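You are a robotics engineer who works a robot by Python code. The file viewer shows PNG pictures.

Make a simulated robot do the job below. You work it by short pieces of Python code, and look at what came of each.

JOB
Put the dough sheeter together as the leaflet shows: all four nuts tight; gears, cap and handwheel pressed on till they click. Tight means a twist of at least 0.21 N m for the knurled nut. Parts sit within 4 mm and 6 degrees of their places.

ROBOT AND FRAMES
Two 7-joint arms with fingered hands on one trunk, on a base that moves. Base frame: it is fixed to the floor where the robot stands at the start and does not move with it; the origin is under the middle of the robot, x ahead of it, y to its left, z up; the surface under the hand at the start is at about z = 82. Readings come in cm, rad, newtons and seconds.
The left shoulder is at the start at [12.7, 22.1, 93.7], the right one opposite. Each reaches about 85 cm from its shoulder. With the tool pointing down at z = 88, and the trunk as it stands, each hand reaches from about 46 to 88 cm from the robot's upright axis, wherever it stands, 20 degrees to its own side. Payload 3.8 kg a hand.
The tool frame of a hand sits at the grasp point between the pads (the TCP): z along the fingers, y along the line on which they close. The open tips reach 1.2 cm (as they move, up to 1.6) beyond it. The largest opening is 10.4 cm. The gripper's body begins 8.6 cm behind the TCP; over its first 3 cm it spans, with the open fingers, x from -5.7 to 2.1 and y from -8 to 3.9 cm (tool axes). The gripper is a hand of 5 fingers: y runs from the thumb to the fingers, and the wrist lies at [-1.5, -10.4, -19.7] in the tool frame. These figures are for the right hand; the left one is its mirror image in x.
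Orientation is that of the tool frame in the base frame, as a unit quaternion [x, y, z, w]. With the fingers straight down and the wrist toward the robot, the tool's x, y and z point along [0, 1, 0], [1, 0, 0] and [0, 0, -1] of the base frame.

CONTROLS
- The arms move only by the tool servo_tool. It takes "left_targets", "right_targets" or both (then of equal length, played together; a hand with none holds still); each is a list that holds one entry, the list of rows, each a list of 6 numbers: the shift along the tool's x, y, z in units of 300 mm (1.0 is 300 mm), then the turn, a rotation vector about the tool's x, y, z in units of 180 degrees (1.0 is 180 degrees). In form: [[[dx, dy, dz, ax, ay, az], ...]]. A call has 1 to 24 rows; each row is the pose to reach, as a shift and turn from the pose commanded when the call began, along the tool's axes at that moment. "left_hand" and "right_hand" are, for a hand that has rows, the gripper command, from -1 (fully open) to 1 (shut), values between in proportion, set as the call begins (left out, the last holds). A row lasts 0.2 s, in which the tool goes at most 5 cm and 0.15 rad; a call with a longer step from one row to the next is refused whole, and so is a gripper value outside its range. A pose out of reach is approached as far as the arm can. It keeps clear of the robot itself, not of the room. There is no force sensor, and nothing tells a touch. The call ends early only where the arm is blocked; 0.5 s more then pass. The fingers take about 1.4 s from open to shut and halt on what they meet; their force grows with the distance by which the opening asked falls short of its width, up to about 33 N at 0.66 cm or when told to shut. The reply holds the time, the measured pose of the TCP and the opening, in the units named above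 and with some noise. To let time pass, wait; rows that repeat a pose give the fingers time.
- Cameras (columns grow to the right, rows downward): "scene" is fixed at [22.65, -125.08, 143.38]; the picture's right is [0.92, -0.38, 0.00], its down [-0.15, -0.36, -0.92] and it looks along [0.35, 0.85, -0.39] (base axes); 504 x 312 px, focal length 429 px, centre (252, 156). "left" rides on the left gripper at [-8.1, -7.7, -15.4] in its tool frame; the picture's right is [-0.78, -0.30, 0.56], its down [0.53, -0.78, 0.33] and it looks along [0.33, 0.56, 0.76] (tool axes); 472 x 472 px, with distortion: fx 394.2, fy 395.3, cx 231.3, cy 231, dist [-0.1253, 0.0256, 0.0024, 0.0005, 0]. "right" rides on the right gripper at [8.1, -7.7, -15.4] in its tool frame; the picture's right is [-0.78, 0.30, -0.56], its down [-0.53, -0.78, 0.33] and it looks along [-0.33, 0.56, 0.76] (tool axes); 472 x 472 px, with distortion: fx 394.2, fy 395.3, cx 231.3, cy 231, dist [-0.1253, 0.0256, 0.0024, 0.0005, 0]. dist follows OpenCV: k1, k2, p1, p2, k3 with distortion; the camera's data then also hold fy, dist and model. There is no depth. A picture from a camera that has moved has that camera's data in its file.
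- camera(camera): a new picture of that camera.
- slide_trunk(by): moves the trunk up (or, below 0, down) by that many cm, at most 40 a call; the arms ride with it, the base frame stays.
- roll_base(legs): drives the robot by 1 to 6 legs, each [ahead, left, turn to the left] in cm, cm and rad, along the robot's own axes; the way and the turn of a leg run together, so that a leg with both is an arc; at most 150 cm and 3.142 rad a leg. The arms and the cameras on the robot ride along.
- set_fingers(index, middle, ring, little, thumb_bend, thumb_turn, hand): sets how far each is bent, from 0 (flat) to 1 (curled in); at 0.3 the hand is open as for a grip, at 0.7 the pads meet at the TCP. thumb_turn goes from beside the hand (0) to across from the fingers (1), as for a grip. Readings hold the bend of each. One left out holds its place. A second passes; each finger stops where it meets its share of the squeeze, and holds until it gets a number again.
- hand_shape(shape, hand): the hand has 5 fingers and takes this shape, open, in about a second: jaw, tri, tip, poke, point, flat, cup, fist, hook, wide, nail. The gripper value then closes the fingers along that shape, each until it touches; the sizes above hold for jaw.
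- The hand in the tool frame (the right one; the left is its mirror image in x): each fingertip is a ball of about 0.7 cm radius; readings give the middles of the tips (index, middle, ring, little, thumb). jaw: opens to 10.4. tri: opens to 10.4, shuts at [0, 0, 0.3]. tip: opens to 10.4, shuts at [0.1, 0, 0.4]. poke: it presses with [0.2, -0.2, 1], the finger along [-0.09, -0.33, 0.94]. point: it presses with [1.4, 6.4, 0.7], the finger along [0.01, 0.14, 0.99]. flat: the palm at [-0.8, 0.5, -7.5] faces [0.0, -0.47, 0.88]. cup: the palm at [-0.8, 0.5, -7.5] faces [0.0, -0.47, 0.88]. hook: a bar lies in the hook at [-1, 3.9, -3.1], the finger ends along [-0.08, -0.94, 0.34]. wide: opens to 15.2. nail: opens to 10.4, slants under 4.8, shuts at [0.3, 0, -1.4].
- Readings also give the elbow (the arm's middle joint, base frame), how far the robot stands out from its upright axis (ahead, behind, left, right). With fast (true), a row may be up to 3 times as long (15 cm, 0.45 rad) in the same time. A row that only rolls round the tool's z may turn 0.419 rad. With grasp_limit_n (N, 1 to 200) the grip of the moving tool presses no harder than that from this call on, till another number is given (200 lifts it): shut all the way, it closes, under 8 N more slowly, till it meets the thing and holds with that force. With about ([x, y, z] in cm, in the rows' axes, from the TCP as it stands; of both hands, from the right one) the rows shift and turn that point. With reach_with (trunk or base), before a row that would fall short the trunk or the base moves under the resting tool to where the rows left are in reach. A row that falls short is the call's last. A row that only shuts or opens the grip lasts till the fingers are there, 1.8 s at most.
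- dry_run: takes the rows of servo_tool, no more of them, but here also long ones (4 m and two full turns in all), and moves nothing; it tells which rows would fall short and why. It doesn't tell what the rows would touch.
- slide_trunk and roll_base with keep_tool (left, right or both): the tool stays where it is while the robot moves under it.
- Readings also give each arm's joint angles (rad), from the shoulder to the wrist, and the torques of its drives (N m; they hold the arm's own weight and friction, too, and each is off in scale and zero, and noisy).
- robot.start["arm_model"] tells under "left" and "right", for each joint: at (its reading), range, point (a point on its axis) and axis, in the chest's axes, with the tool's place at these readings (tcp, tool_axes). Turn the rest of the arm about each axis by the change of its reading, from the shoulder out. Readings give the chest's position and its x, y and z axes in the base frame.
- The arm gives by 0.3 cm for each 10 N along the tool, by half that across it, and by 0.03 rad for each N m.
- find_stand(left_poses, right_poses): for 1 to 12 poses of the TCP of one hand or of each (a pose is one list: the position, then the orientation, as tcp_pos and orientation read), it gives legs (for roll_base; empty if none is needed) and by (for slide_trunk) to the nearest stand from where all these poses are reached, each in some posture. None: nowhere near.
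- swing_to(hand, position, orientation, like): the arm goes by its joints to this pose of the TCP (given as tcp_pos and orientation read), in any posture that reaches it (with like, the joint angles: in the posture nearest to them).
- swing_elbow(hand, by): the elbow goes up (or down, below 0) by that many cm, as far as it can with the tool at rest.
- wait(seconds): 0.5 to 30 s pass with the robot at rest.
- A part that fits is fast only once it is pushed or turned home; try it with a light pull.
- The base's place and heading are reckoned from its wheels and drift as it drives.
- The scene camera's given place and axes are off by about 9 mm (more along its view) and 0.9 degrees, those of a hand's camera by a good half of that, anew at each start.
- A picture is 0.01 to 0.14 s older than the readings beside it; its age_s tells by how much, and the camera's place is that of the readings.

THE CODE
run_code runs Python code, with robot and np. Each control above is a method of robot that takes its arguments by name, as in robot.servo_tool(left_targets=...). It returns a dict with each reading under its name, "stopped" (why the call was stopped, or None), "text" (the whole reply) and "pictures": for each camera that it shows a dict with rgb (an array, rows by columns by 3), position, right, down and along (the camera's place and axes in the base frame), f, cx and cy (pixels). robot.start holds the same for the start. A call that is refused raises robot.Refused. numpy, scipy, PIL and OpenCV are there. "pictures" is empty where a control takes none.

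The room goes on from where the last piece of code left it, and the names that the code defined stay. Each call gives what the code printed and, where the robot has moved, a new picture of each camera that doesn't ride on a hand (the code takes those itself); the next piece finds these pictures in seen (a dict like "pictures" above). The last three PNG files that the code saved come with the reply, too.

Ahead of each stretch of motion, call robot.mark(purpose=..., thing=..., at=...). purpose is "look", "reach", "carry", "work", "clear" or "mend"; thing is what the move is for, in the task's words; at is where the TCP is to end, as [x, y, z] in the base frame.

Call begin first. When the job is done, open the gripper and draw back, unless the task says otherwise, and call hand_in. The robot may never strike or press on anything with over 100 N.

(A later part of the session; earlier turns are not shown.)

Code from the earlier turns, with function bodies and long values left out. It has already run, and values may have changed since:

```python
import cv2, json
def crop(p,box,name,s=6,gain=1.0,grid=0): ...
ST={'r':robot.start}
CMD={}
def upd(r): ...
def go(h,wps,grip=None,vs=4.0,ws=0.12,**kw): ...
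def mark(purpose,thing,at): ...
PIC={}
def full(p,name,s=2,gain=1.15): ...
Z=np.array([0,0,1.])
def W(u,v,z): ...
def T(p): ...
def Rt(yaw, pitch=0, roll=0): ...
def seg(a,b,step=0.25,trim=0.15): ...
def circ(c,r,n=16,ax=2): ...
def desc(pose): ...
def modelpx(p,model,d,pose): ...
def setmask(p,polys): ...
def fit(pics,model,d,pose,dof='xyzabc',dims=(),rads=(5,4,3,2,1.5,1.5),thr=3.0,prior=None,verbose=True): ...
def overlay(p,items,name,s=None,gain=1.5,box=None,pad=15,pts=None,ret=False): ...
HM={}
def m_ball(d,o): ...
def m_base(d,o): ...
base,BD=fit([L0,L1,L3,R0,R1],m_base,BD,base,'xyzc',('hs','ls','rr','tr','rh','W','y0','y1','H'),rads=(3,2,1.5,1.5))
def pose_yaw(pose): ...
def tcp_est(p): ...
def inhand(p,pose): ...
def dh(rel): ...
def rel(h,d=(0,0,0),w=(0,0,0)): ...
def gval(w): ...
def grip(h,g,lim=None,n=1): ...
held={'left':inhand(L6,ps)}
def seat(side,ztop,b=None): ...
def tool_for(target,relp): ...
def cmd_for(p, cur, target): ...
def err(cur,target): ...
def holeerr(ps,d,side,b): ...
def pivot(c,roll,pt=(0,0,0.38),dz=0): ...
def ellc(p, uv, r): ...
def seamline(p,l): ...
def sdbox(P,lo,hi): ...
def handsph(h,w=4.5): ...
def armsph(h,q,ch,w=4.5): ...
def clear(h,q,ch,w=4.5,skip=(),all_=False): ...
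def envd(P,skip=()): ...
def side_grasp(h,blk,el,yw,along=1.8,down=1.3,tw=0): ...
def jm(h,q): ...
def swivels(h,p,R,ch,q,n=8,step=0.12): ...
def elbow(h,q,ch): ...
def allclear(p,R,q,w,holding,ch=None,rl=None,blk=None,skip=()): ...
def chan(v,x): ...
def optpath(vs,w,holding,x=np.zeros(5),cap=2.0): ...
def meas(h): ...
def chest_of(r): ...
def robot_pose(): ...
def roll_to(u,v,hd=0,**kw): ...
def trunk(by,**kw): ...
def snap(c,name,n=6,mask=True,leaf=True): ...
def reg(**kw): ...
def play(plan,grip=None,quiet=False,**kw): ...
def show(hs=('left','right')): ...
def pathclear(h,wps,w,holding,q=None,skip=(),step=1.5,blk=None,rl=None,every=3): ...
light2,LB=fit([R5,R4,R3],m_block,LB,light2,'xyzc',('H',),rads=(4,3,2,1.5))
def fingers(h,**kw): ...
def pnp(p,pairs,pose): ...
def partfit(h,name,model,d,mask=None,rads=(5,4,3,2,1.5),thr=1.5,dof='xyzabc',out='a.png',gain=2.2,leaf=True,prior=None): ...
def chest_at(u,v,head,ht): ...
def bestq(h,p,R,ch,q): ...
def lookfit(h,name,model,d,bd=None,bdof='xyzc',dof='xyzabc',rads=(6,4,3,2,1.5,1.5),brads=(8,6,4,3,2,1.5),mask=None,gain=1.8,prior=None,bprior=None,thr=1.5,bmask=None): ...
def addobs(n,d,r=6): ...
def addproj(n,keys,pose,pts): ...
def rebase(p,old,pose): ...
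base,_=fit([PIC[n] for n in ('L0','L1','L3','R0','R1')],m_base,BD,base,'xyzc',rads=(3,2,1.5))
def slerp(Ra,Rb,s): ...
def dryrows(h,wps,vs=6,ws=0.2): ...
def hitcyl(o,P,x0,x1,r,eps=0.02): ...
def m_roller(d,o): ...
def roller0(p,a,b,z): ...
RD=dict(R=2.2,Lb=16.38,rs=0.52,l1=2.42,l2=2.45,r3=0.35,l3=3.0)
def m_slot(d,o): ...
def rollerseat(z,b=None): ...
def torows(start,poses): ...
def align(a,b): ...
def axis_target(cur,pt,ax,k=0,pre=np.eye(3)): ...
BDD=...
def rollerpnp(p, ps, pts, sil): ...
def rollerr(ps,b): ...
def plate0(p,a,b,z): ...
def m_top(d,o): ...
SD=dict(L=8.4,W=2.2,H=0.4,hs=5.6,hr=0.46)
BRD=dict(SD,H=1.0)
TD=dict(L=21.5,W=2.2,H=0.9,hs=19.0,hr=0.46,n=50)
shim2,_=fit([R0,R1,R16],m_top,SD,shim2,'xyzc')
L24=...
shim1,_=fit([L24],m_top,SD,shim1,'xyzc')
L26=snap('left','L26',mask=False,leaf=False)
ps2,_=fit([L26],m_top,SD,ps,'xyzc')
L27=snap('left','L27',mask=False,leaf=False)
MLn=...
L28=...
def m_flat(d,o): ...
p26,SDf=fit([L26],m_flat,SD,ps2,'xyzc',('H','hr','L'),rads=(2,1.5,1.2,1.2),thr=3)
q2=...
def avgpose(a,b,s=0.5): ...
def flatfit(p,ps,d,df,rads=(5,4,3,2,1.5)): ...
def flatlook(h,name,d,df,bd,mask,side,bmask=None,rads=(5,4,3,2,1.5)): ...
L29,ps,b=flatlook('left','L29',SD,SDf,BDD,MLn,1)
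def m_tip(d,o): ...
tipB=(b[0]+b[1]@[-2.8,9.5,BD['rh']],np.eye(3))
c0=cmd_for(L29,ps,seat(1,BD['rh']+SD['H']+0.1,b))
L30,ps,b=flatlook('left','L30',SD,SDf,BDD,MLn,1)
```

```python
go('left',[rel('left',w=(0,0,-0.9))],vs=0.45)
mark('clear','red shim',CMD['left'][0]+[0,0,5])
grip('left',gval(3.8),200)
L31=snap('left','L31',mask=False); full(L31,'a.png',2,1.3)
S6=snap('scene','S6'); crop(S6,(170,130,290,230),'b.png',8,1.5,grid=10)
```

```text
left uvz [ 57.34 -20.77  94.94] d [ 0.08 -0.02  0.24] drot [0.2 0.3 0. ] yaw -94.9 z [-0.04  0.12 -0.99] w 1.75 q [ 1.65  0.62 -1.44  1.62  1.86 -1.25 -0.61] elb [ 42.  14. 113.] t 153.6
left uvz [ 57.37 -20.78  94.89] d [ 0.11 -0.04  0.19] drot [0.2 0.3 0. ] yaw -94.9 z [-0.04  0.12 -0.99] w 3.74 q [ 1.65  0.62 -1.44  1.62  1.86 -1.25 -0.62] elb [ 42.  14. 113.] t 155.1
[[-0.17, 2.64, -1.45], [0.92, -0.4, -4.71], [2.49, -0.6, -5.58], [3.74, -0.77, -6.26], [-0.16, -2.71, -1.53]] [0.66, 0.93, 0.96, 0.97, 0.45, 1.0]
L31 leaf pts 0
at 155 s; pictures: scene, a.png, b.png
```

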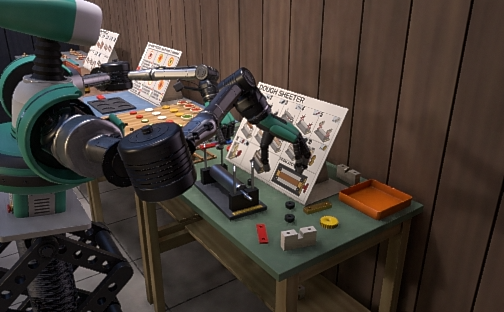

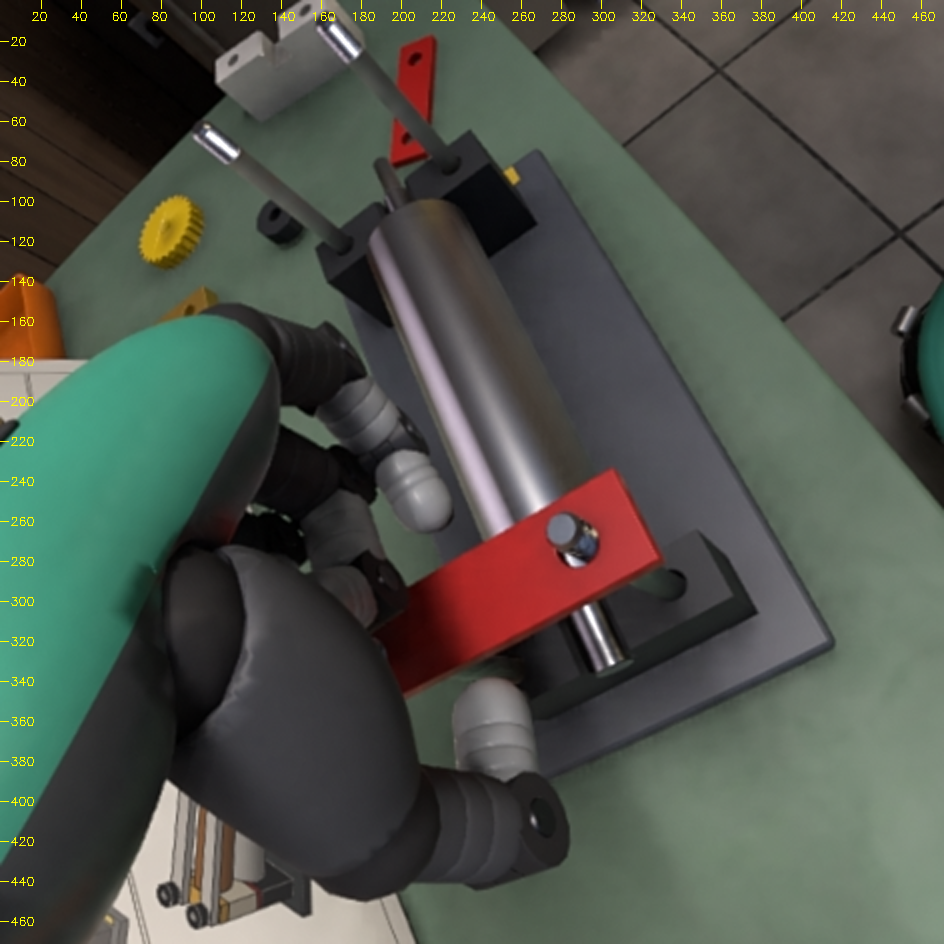

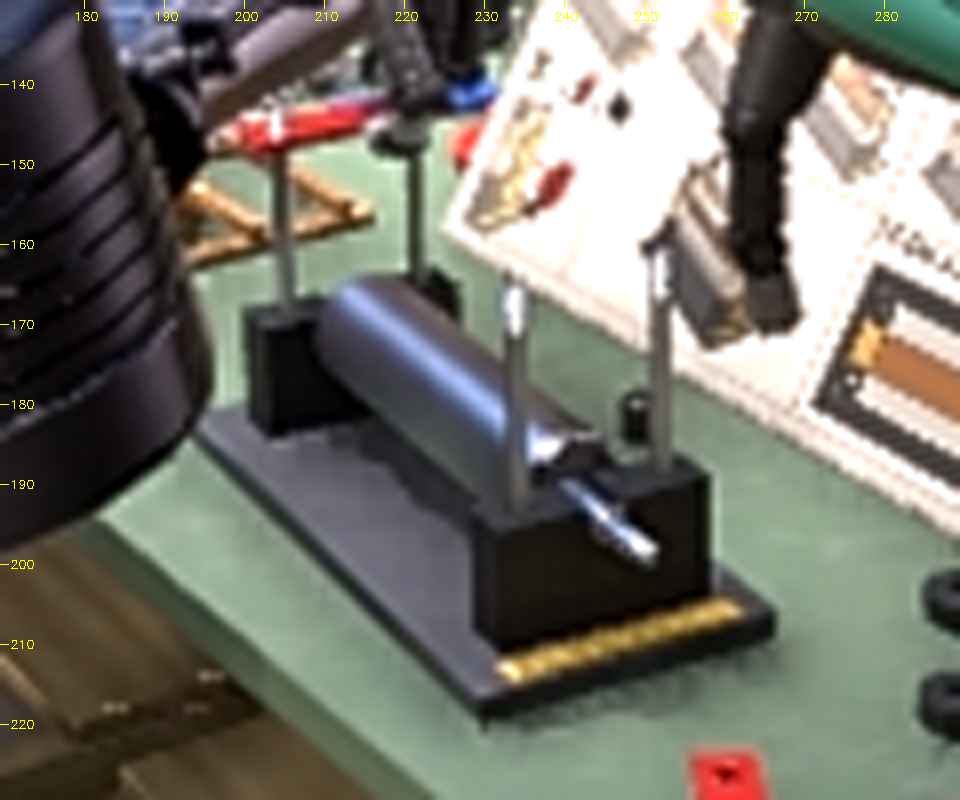

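```python
sp=seat(1,0,b); Rp=Rt(-96.1,5)
mark('work','red shim',sp[0]+[0,0,5.2]-Rp@[-1.4,6.4,0.7])
c=(sp[0]+[0,0,16.0]-Rp@[-1.4,6.4,0.7],Rp)
go('left',[rel('left',w=(0,0,3.5))+(2,),c])
r=upd(robot.hand_shape(shape='point',hand='left')); print(r['left_fingertips'],r['left_bend'])
L32=snap('left','L32',mask=False); full(L32,'a.png',2,1.3)
t,Rc=tcp_est(L32); q_=(sp[0]+[0,0,12.3],sp[1]); q_,_=fit([L32],m_top,SD,q_,'xyzabc',rads=(8,6,4,3,2,1.5),prior=[1,1,1,.1,.1,.1])
overlay(L32,[(m_top,SD,q_),(m_ball,dict(r=0.7),(t+Rc@np.array(r['left_fingertips'][0]),np.eye(3)))],'b.png',gain=1.5); print(T(t+Rc@np.array(r['left_fingertips'][0])))
```

```text
left uvz [ 59.07 -14.55  99.56] d [-0.17 -0.05  0.17] drot [-0.2 -0.3 -0. ] yaw -96.1 z [-0.   -0.09 -1.  ] w 3.74 q [ 1.58  0.84 -1.28  1.65  2.04 -1.26 -0.86] elb [ 38.  20. 112.] t 156.4
[[-1.38, 6.61, -0.16], [0.92, -0.82, -5.16], [2.42, -1.02, -5.92], [3.66, -1.0, -6.17], [-1.79, 3.26, -2.7]] [0.26, 0.96, 0.98, 0.97, 1.0, 0.59]
L32 leaf pts 4
uvz [ 57.27 -20.99  95.73] yaw -6.49 zaxis [0.011 0.023 1.   ] {} n 75 med 0.13 sd [0.037 0.093 0.114 0.01  0.019 0.015]
[ 57.18906895 -20.86593643 100.31503287]
at 158 s; pictures: scene, a.png, b.png
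```

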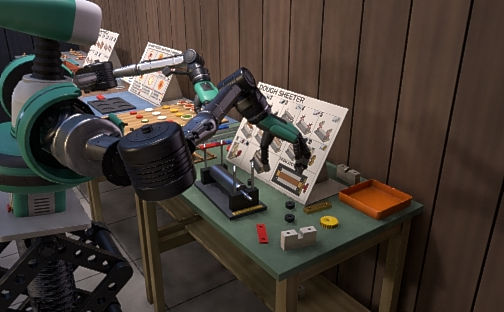

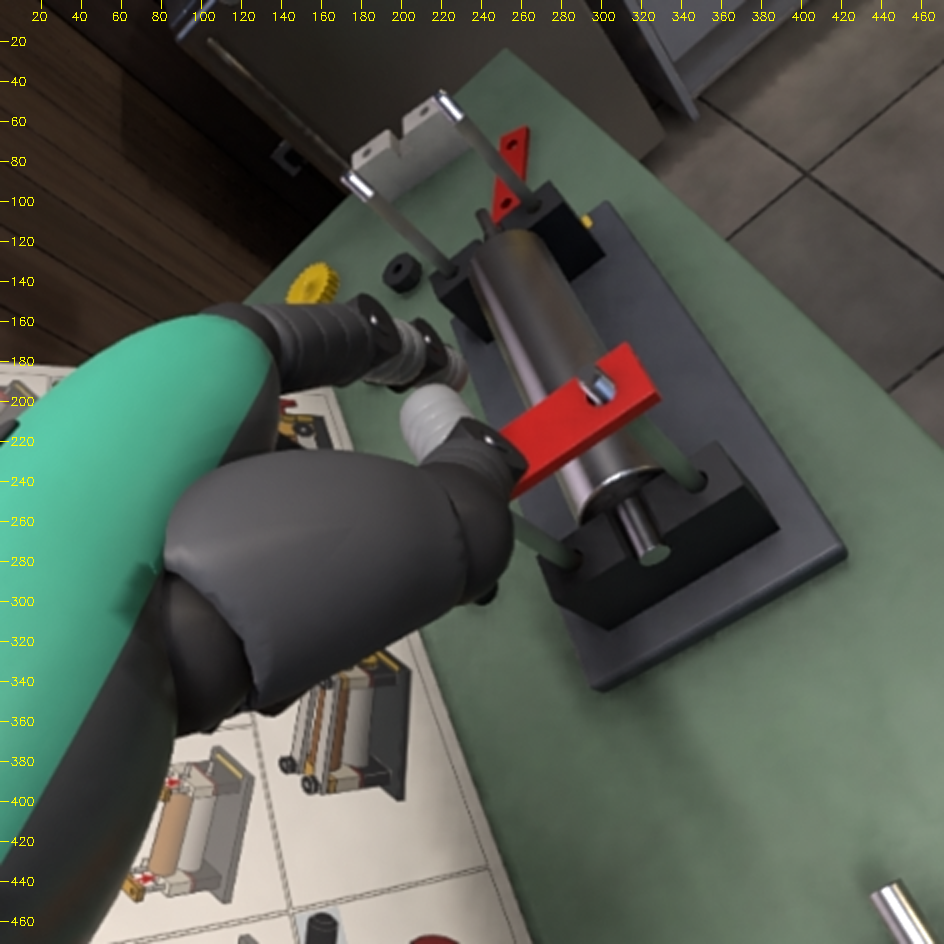

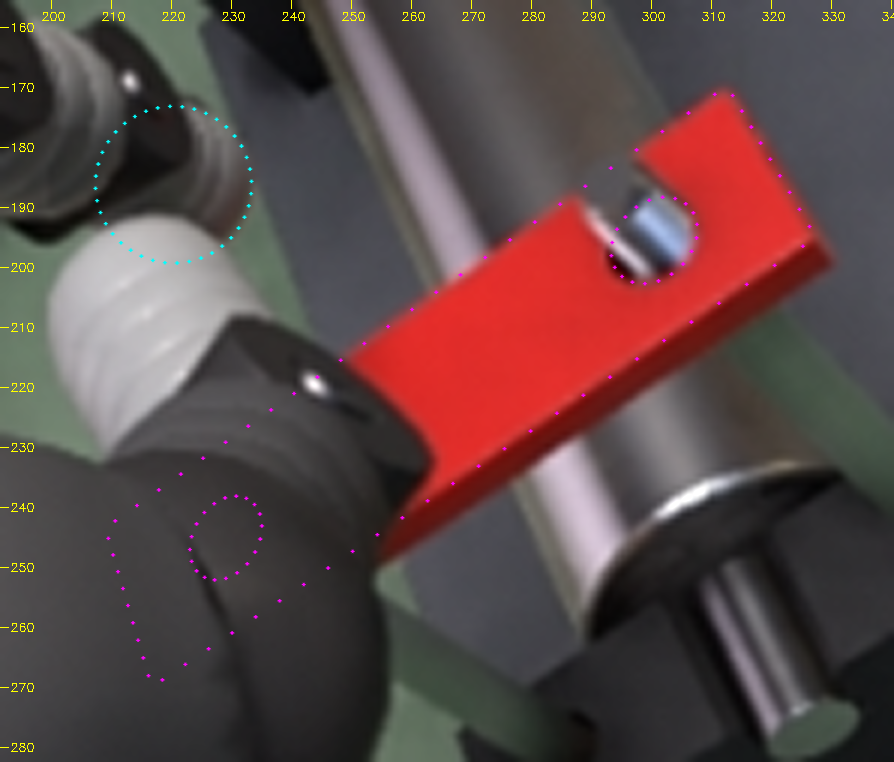

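```python
import inspect
print(SD,SDf,BRD,TD,LB,BD,BDD,RD)
p=snap('left','push0',mask=False); full(p,'a.png',2,1.4)
```

```text
{'L': 8.4, 'W': 2.2, 'H': 0.4, 'hs': 5.6, 'hr': 0.48} {'L': 8.4, 'W': 2.2, 'H': 0.5, 'hs': 5.6, 'hr': np.float64(0.48103875487968883)} {'L': 8.4, 'W': 2.2, 'H': 1.0, 'hs': 5.6, 'hr': 0.46} {'L': 21.5, 'W': 2.2, 'H': 0.9, 'hs': 19.0, 'hr': 0.46, 'n': 50} {'L': 8.4, 'W': 2.2, 'H': 4.1, 'sw': 1.7, 'sd': 1.4, 'hs': 5.6, 'hr': 0.46} {'hs': 5.6, 'ls': 19.0, 'rr': 0.395, 'tr': 0.29, 'rh': 13.42, 'W': 11.92, 'y0': -12.48, 'y1': 12.48, 'H': 1.3} {'hs': 5.6, 'ls': 19.0, 'rr': 0.395, 'tr': 0.29, 'rh': 13.42, 'W': 11.92, 'y0': -12.48, 'y1': 12.48, 'H': 1.3, 'z0': [4.8, 4.8], 'occ': [((-4.2, 8.4, 0), (4.2, 10.6, 4.8)), ((-4.2, -10.6, 0), (4.2, -8.4, 4.8))]} {'R': 2.2, 'Lb': 16.38, 'rs': 0.57, 'l1': 2.45, 'l2': 2.45, 'r3': 0.39, 'l3': 3.0}
push0 leaf pts 4
at 158 s; pictures: a.png
```

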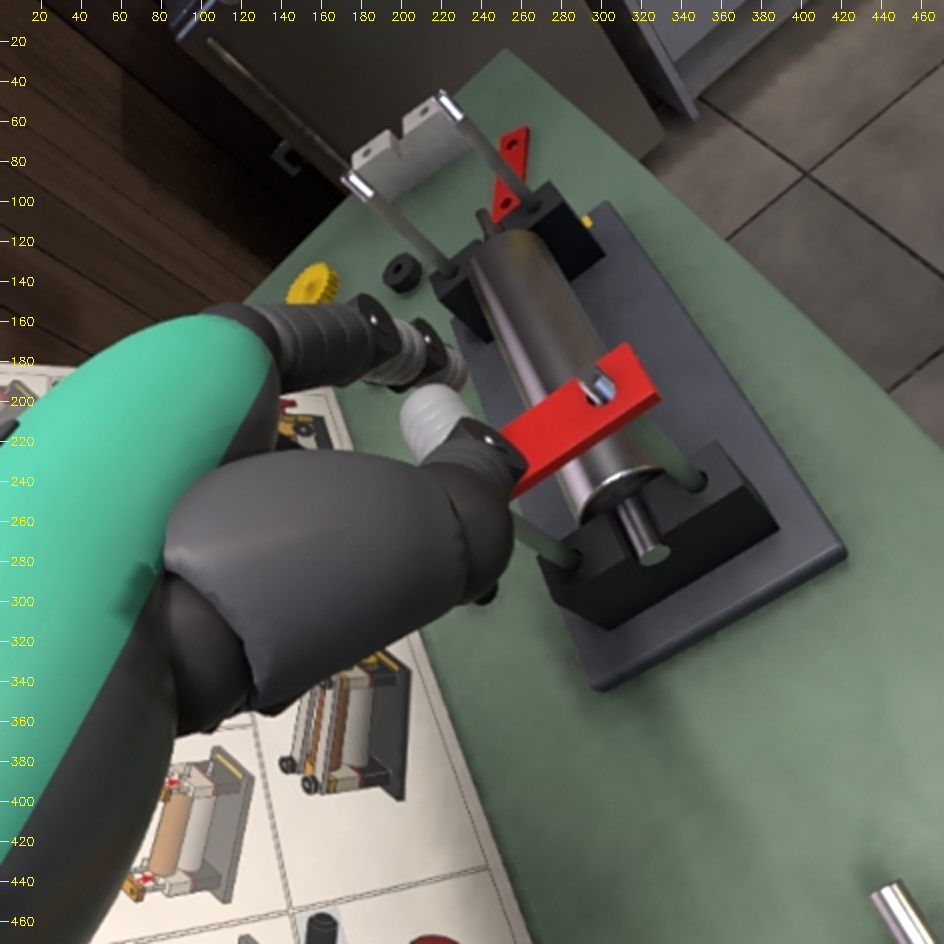

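```python
def tipw(h,i=0):
    r=ST['r']; p,R=meas(h); return p+R@np.array(r[h+'_fingertips'][i])
print(ST['r']['left_fingertips'],ST['r']['left_bend'])
p0,R0=CMD['left']
go('left',[(p0-[0,0,3.4],R0,2.5),(p0-[0,0,5.8],R0,0.6)])
print(ST['r']['left_fingertips'],ST['r']['left_bend'],T(tipw('left')))
p=snap('left','push1',mask=False); full(p,'a.png',2,1.4)
```

```text
[[-1.38, 6.61, -0.16], [0.92, -0.82, -5.16], [2.42, -1.02, -5.92], [3.66, -1.0, -6.17], [-1.79, 3.26, -2.7]] [0.26, 0.96, 0.98, 0.97, 1.0, 0.59]
left uvz [ 59.27 -14.38  94.77] d [0.02 0.12 1.18] drot [-2.9 -0.7  0. ] yaw -96.1 z [-0.01 -0.14 -0.99] w 0.0 q [ 1.49  0.86 -1.31  1.64  2.05 -1.18 -0.96] elb [ 37.  20. 110.] t 159.7
[[-1.57, 7.08, -0.37], [0.96, -0.66, -5.7], [2.48, -0.88, -6.31], [3.72, -0.96, -6.65], [-1.77, 3.11, -2.71]] [0.22, 1.0, 1.0, 1.0, 0.99, 0.87] [ 56.96061146 -21.12975363  96.10601481]
push1 leaf pts 1
at 160 s; pictures: scene, a.png
```

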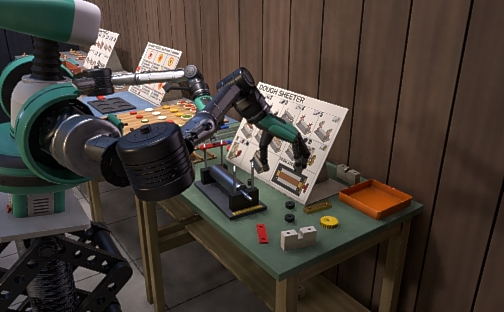

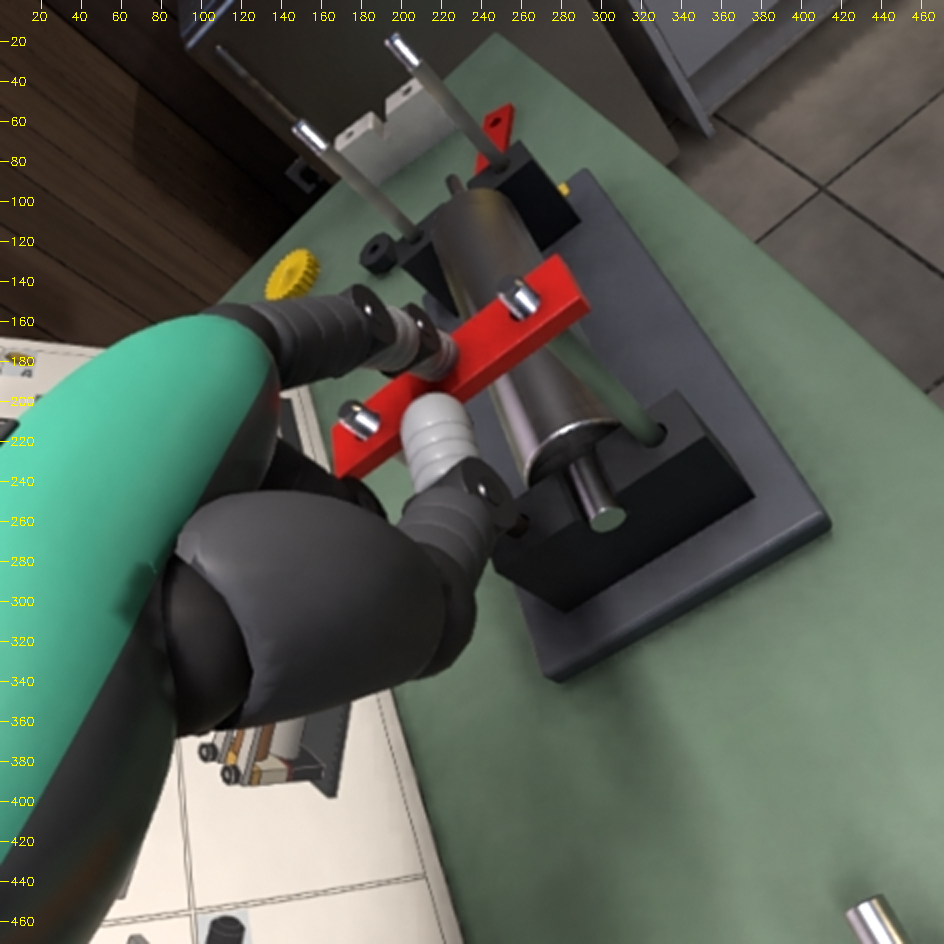

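```python
p=PIC['push1']
crop(p,(155,120,305,245),'a.png',7,1.6,grid=10)
crop(PIC['push0'],(240,160,340,260),'b.png',9,1.6,grid=10)
print([k for k in PIC][-12:])
print(desc(base))
print({k:dh(v) for k,v in held.items()})
```

```text
['L24', 'L25', 'L26', 'L27', 'L28', 'L29', 'L30', 'L31', 'S6', 'L32', 'push0', 'push1']
uvz [ 55.99 -30.33  83.45] yaw -6.12 zaxis [0. 0. 1.]
{'left': 'pos [-0.22  0.02 -0.84] x [ 0.998  0.023 -0.056] z [-0.053 -0.118 -0.992]', 'right': 'pos [ 1.86 -0.47  1.19] x [ 0.573 -0.359  0.737] z [ 0.767 -0.083 -0.637]'}
at 160 s; pictures: a.png, b.png
```

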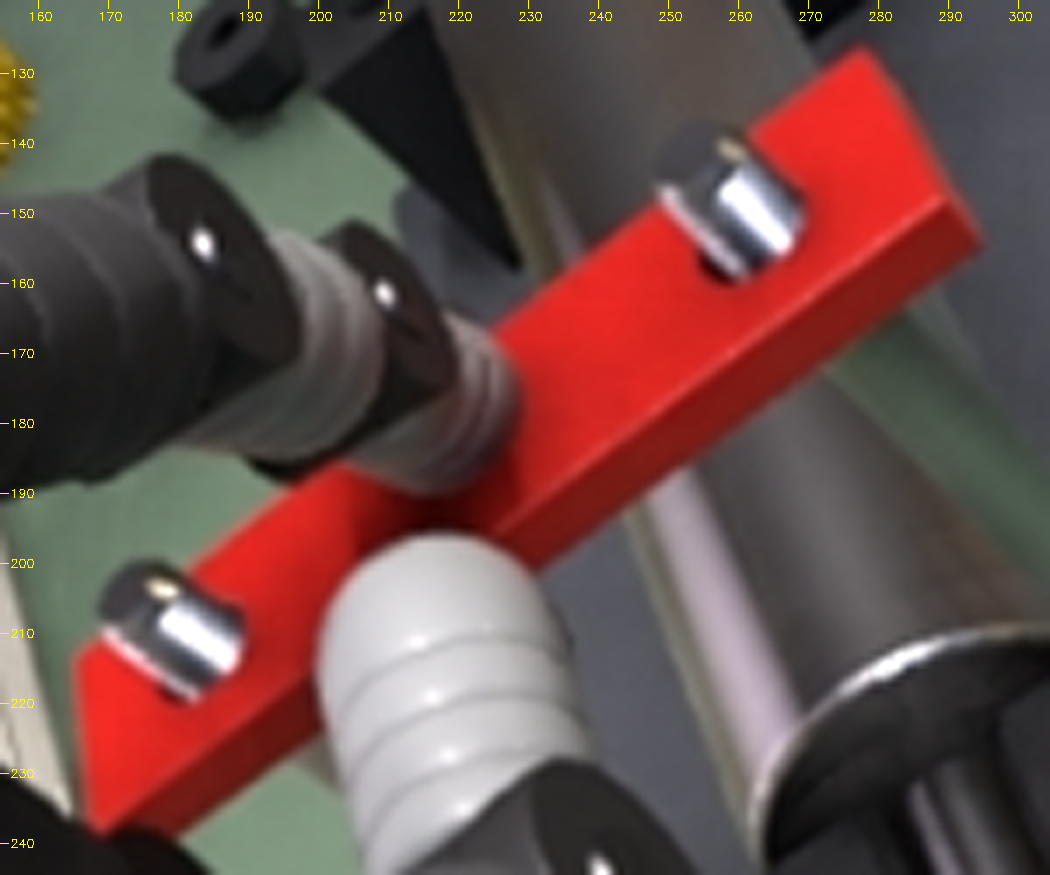

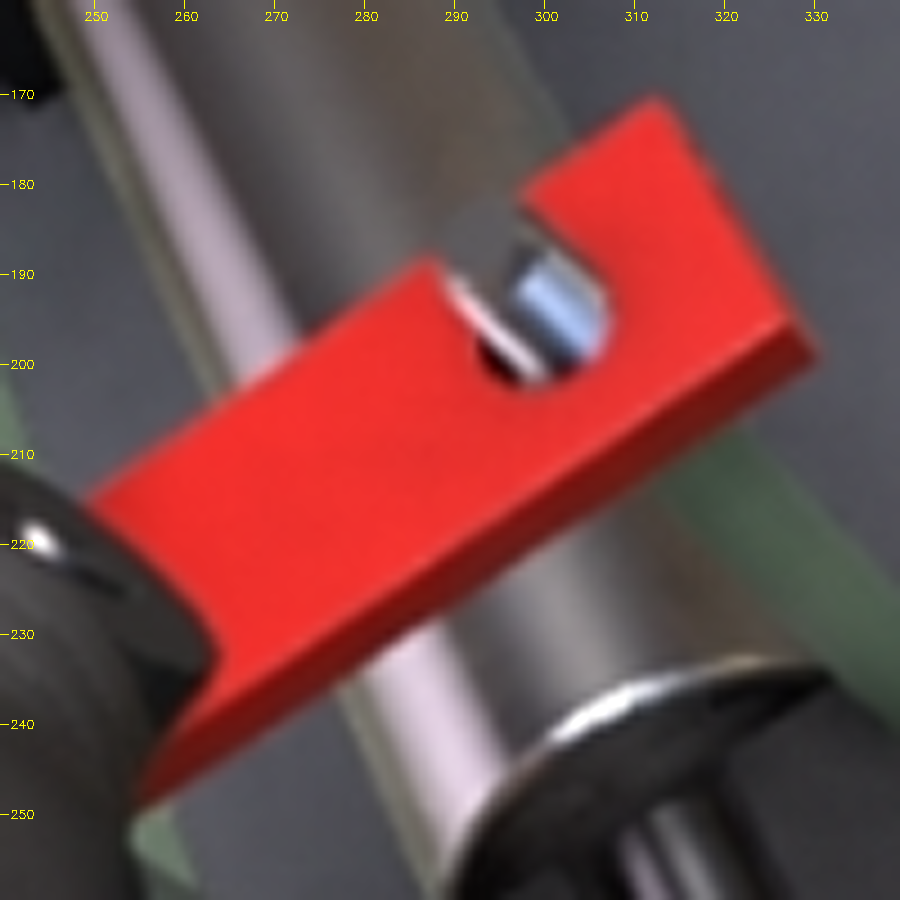

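```python
sh0=(W(57.2,-20.9,95.7),base[1])
res={}
for nm,mask in [('push0',[[(0,150),(135,150),(235,160),(235,200),(262,225),(262,300),(130,370),(0,420)],[(286,180),(298,178),(309,192),(305,201),(298,201)]]),('push1',[[(0,150),(130,140),(215,150),(230,170),(225,192),(240,215),(240,330),(130,370),(0,420)],[(100,240),(160,238),(190,242),(190,260)],[(246,140),(258,135),(271,148),(262,160),(256,158)],[(167,203),(178,198),(191,210),(184,221),(170,212)]])]:
    p=PIC[nm]; setmask(p,mask)
    if nm=='push1':
        ps=pnp(p,[((-4.2,-1.1,0),(277.5,126.5)),((-4.2,1.1,0),(289.5,148)),((4.2,-1.1,0),(165.5,213.5)),((4.2,1.1,0),(168,238.5))],sh0)
    else:
        ps=sh0
    print(desc(ps))
    ps,dd=fit([p],m_flat,SDf,ps,'xyzabc',rads=(6,4,3,2,1.5,1.2),thr=3,prior=[1,1,1,.2,.2,.1]); res[nm]=ps
    overlay(p,[(m_flat,SDf,ps)],'a.png' if nm=='push0' else 'b.png',gain=1.5)
```

```text
uvz [ 57.2 -20.9  95.7] yaw -6.12 zaxis [0. 0. 1.]
uvz [ 57.26 -20.75  96.02] yaw -6.09 zaxis [-0.001  0.005  1.   ] {} n 116 med 0.06 sd [0.025 0.083 0.106 0.009 0.015 0.012]
pnp res 0.1
uvz [ 57.17 -21.15  95.63] yaw -5.61 zaxis [-0.016 -0.068  0.998]
uvz [ 57.09 -20.5   96.15] yaw -5.52 zaxis [-0.015 -0.071  0.997] {} n 100 med 0.07 sd [0.03  0.107 0.091 0.007 0.013 0.015]
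at 160 s; pictures: a.png, b.png
```

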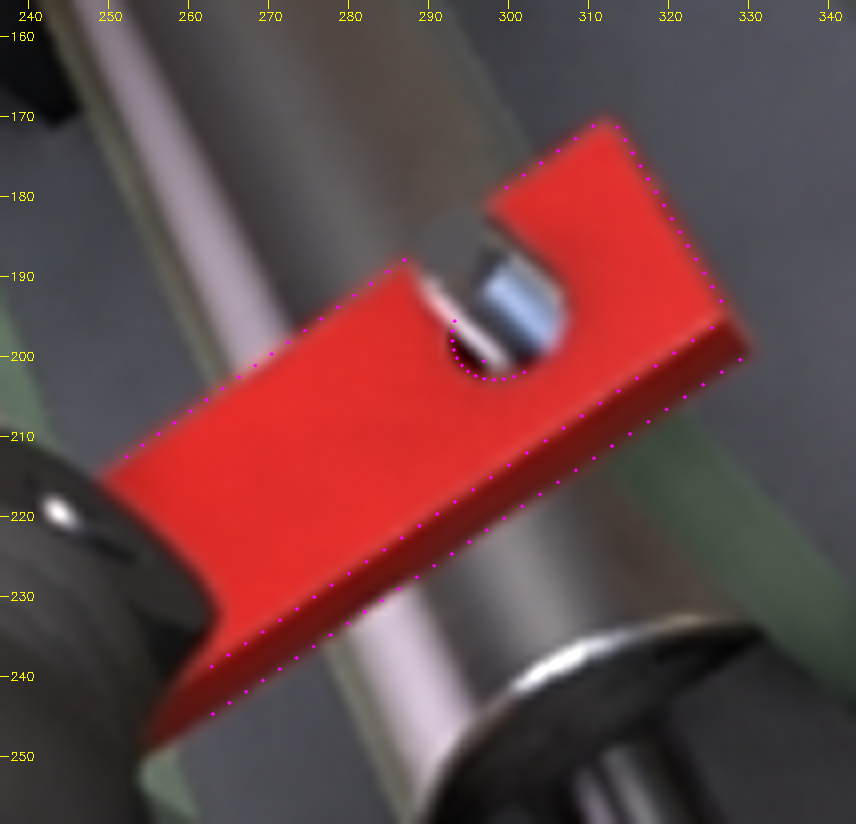

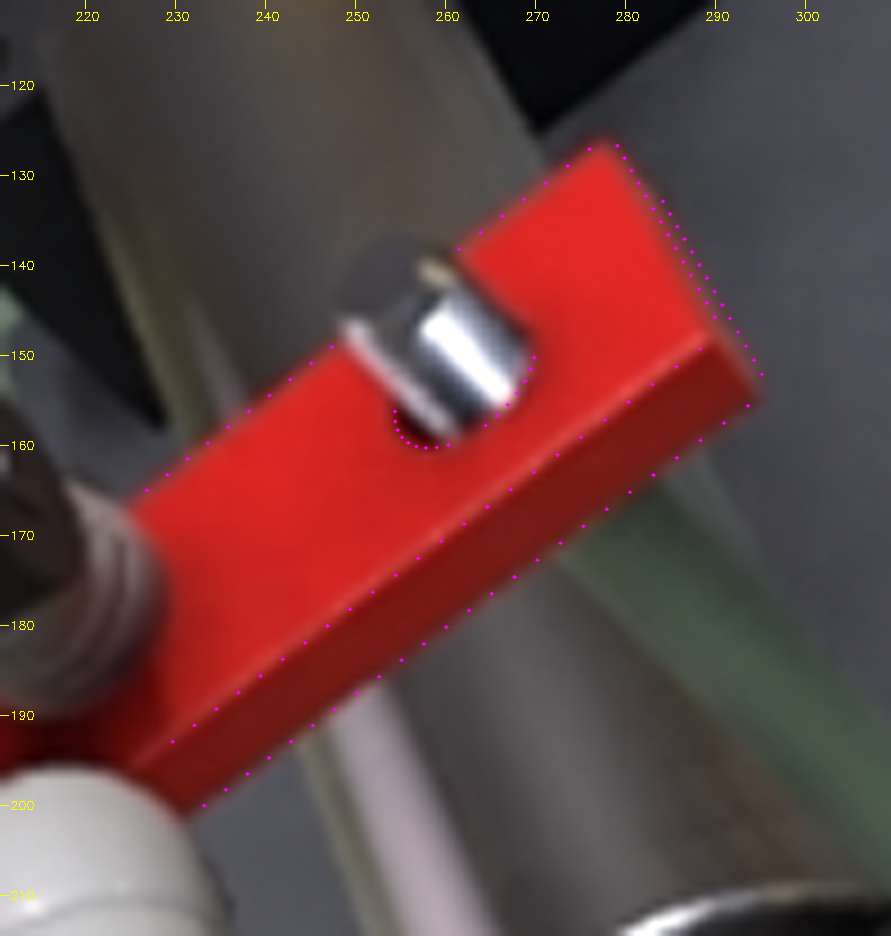

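```python
mark('mend','red shim',W(58.8,-14.5,94.7))
p0,R0=CMD['left']; bx=base[1][:,0]; by=base[1][:,1]
go('left',[(p0+Z*1.0-bx*0.25+by*0.05,R0,0.5),(p0+Z*1.0-bx*0.5+by*0.05,R0,0.13)])
print(ST['r']['left_fingertips'],ST['r']['left_bend'],T(tipw('left')))
p=snap('left','push2',mask=False); crop(p,(130,90,400,340),'a.png',4,1.6,grid=10)
```

```text
left uvz [ 58.67 -14.48  94.85] d [-0.08 -0.09  0.26] drot [-0.  -0.3 -0. ] yaw -96.1 z [-0.   -0.09 -1.  ] w 9.61 q [ 1.52  0.86 -1.32  1.68  2.   -1.18 -0.91] elb [ 38.  20. 110.] t 161.3
[[-1.28, 5.48, 0.32], [0.96, -0.66, -5.7], [2.48, -0.88, -6.31], [3.72, -0.96, -6.65], [-1.77, 3.11, -2.71]] [0.34, 1.0, 1.0, 1.0, 0.99, 0.87] [ 56.81125025 -19.80395399  95.00942889]
push2 leaf pts 1
at 161 s; pictures: scene, a.png
```

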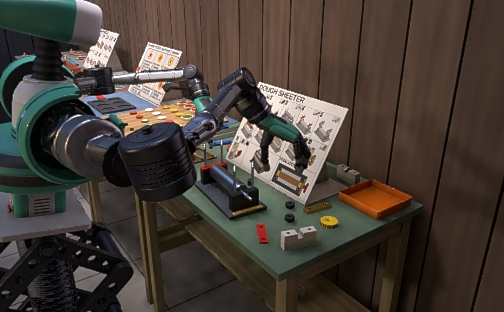

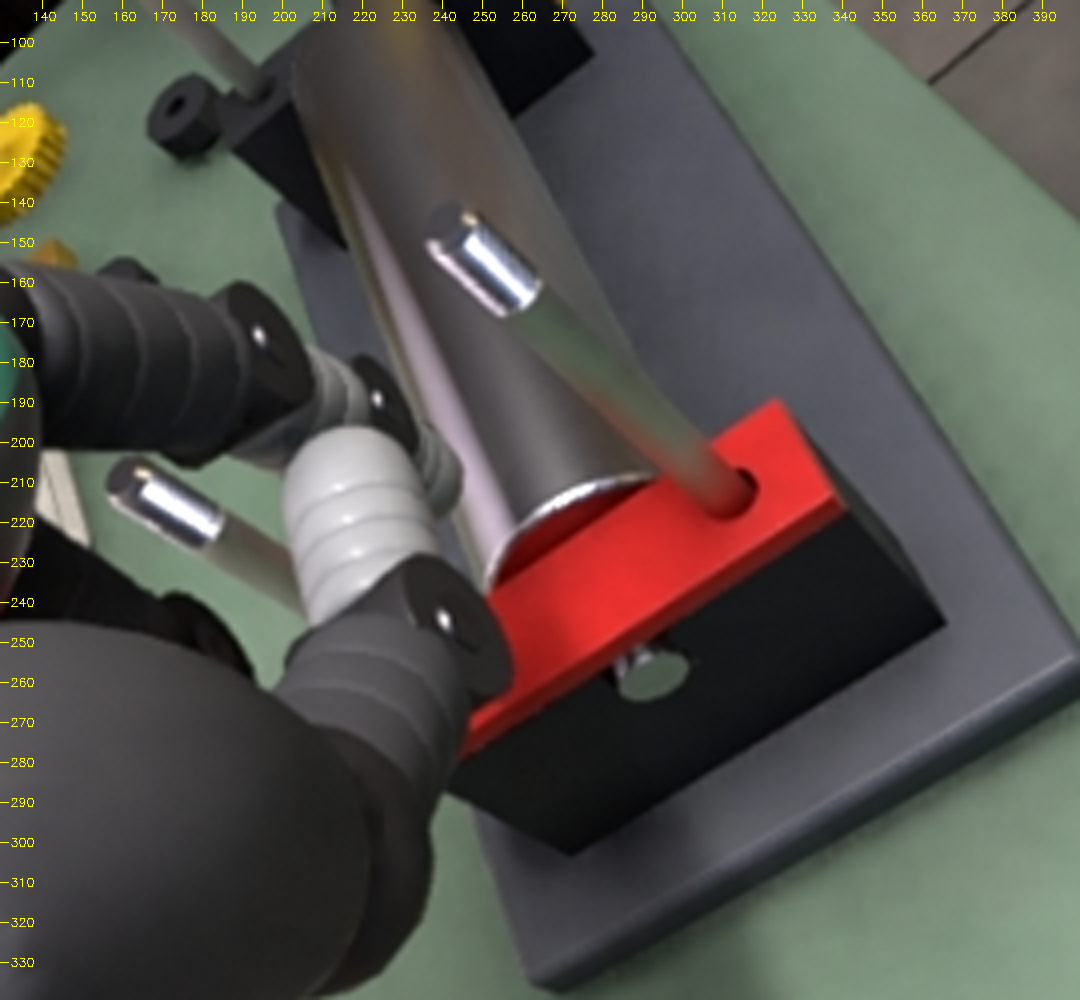

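```python
p=snap('right','R40',mask=False); full(p,'a.png',2,1.3)
print(desc(shim2)); print(MLn); print(ST['r']['right_fingertips'],ST['r']['right_bend'])
ps=flatfit(p,shim2,SD,SDf); overlay(p,[(m_flat,SDf,ps)],'b.png',gain=1.3)
t,R=tcp_est(p); print(T(CMD['right'][0]-t).round(2))
```

```text
R40 leaf pts 0
uvz [ 51.96 -52.1   82.45] yaw 58.51 zaxis [0. 0. 1.]
[[(0, 212), (30, 183), (105, 150), (160, 166), (200, 200), (236, 258), (234, 278), (214, 286), (196, 302), (196, 318), (208, 348), (220, 340), (222, 322), (240, 313), (262, 322), (265, 358), (280, 385), (276, 402), (225, 428), (200, 450), (165, 440), (86, 384), (45, 472), (0, 472)]]
[[0.56, 3.58, 0.38], [-1.06, 3.47, 0.39], [-2.65, 3.64, 0.17], [-4.23, 3.32, -0.95], [0.03, -3.46, 0.3]] [0.48, 0.49, 0.48, 0.49, 0.47, 1.0]
uvz [ 51.85 -52.28  82.02] yaw 58.30 zaxis [0.054 0.045 0.998] {} n 95 med 0.11 sd [0.01  0.027 0.193 0.054 0.049 0.004]
uvz [ 51.86 -52.28  82.07] yaw 58.33 zaxis [0.071 0.019 0.997] {} n 184 med 0.10 sd [0.007 0.018 0.127 0.03  0.025 0.003]
[ 0.25 -0.04 -0.28]
at 161 s; pictures: a.png, b.png
```

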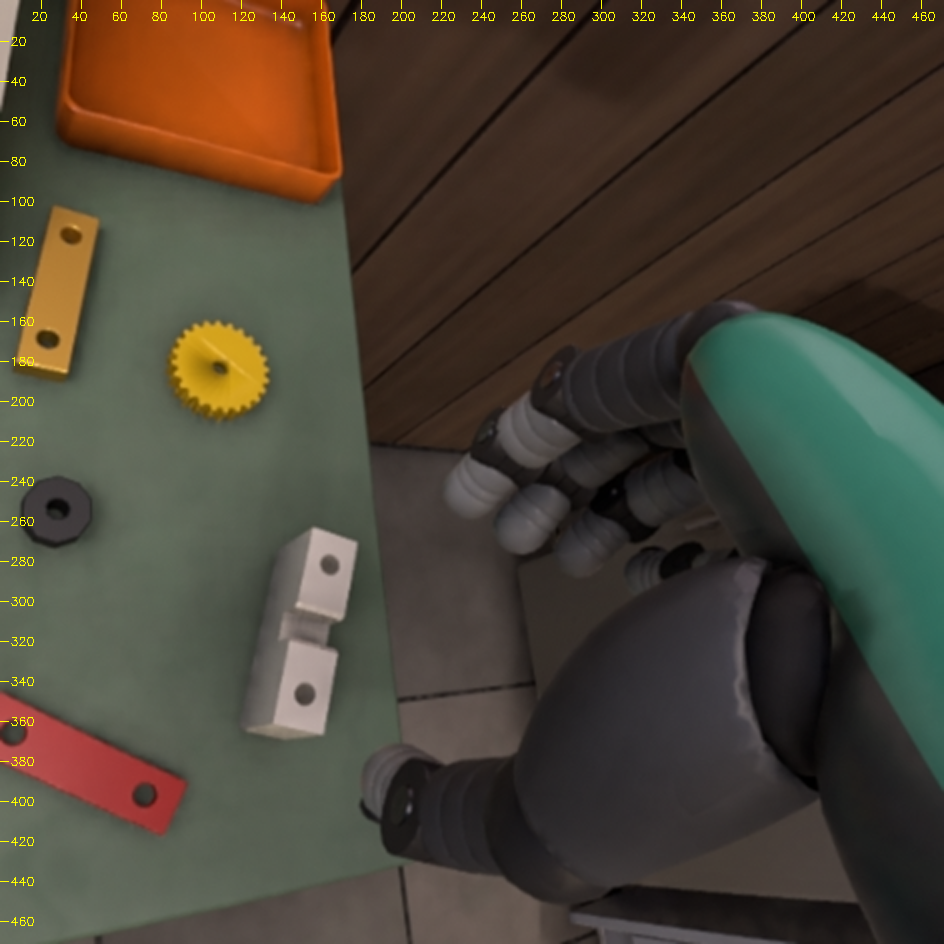

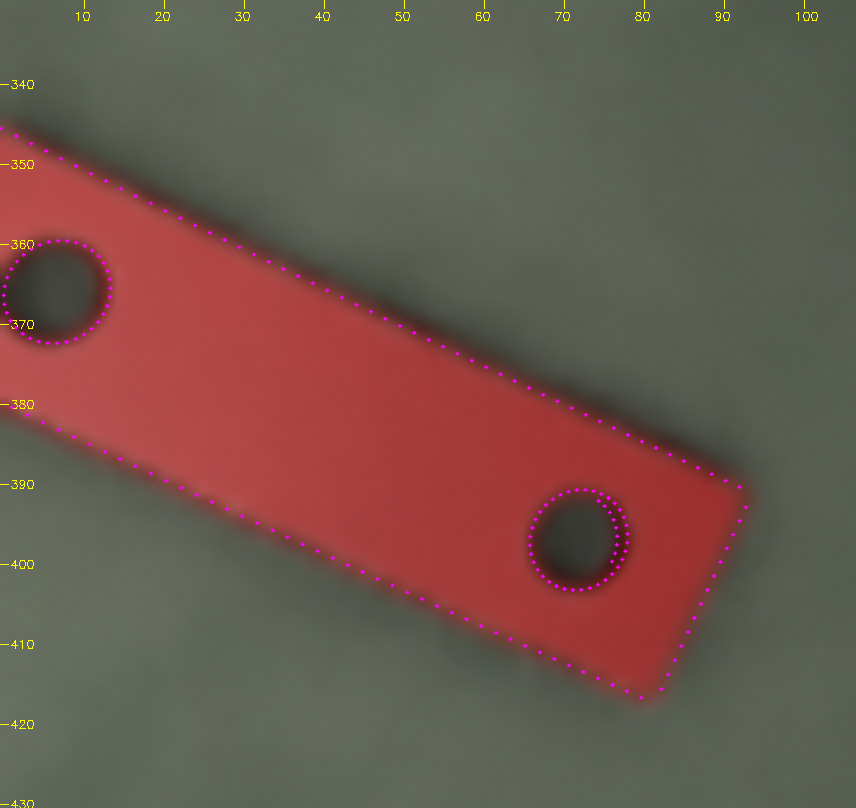

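```python
print(np.round(HM,1) if 'HM' in globals() and isinstance(HM,np.ndarray) else HM)
s=snap('scene','S7',mask=False); crop(s,(170,60,370,270),'a.png',5,1.5,grid=20)
```

```text
{'left': [(0, 212), (30, 183), (75, 160), (105, 150), (125, 151), (160, 166), (195, 173), (218, 184), (234, 203), (230, 218), (209, 224), (206, 236), (190, 240), (183, 240), (180, 250), (150, 252), (136, 262), (136, 272), (175, 284), (205, 315), (232, 362), (268, 395), (285, 394), (297, 418), (314, 440), (313, 462), (290, 469), (270, 459), (240, 456), (213, 434), (185, 431), (140, 415), (84, 386), (70, 420), (45, 472), (0, 472)], 'right': [(471, 212), (441, 183), (396, 160), (366, 150), (346, 151), (311, 166), (276, 173), (253, 184), (237, 203), (241, 218), (262, 224), (265, 236), (281, 240), (288, 240), (291, 250), (321, 252), (335, 262), (335, 272), (296, 284), (266, 315), (239, 362), (203, 395), (186, 394), (174, 418), (157, 440), (158, 462), (181, 469), (201, 459), (231, 456), (258, 434), (286, 431), (331, 415), (387, 386), (401, 420), (426, 472), (471, 472)]}
at 161 s; pictures: a.png
```

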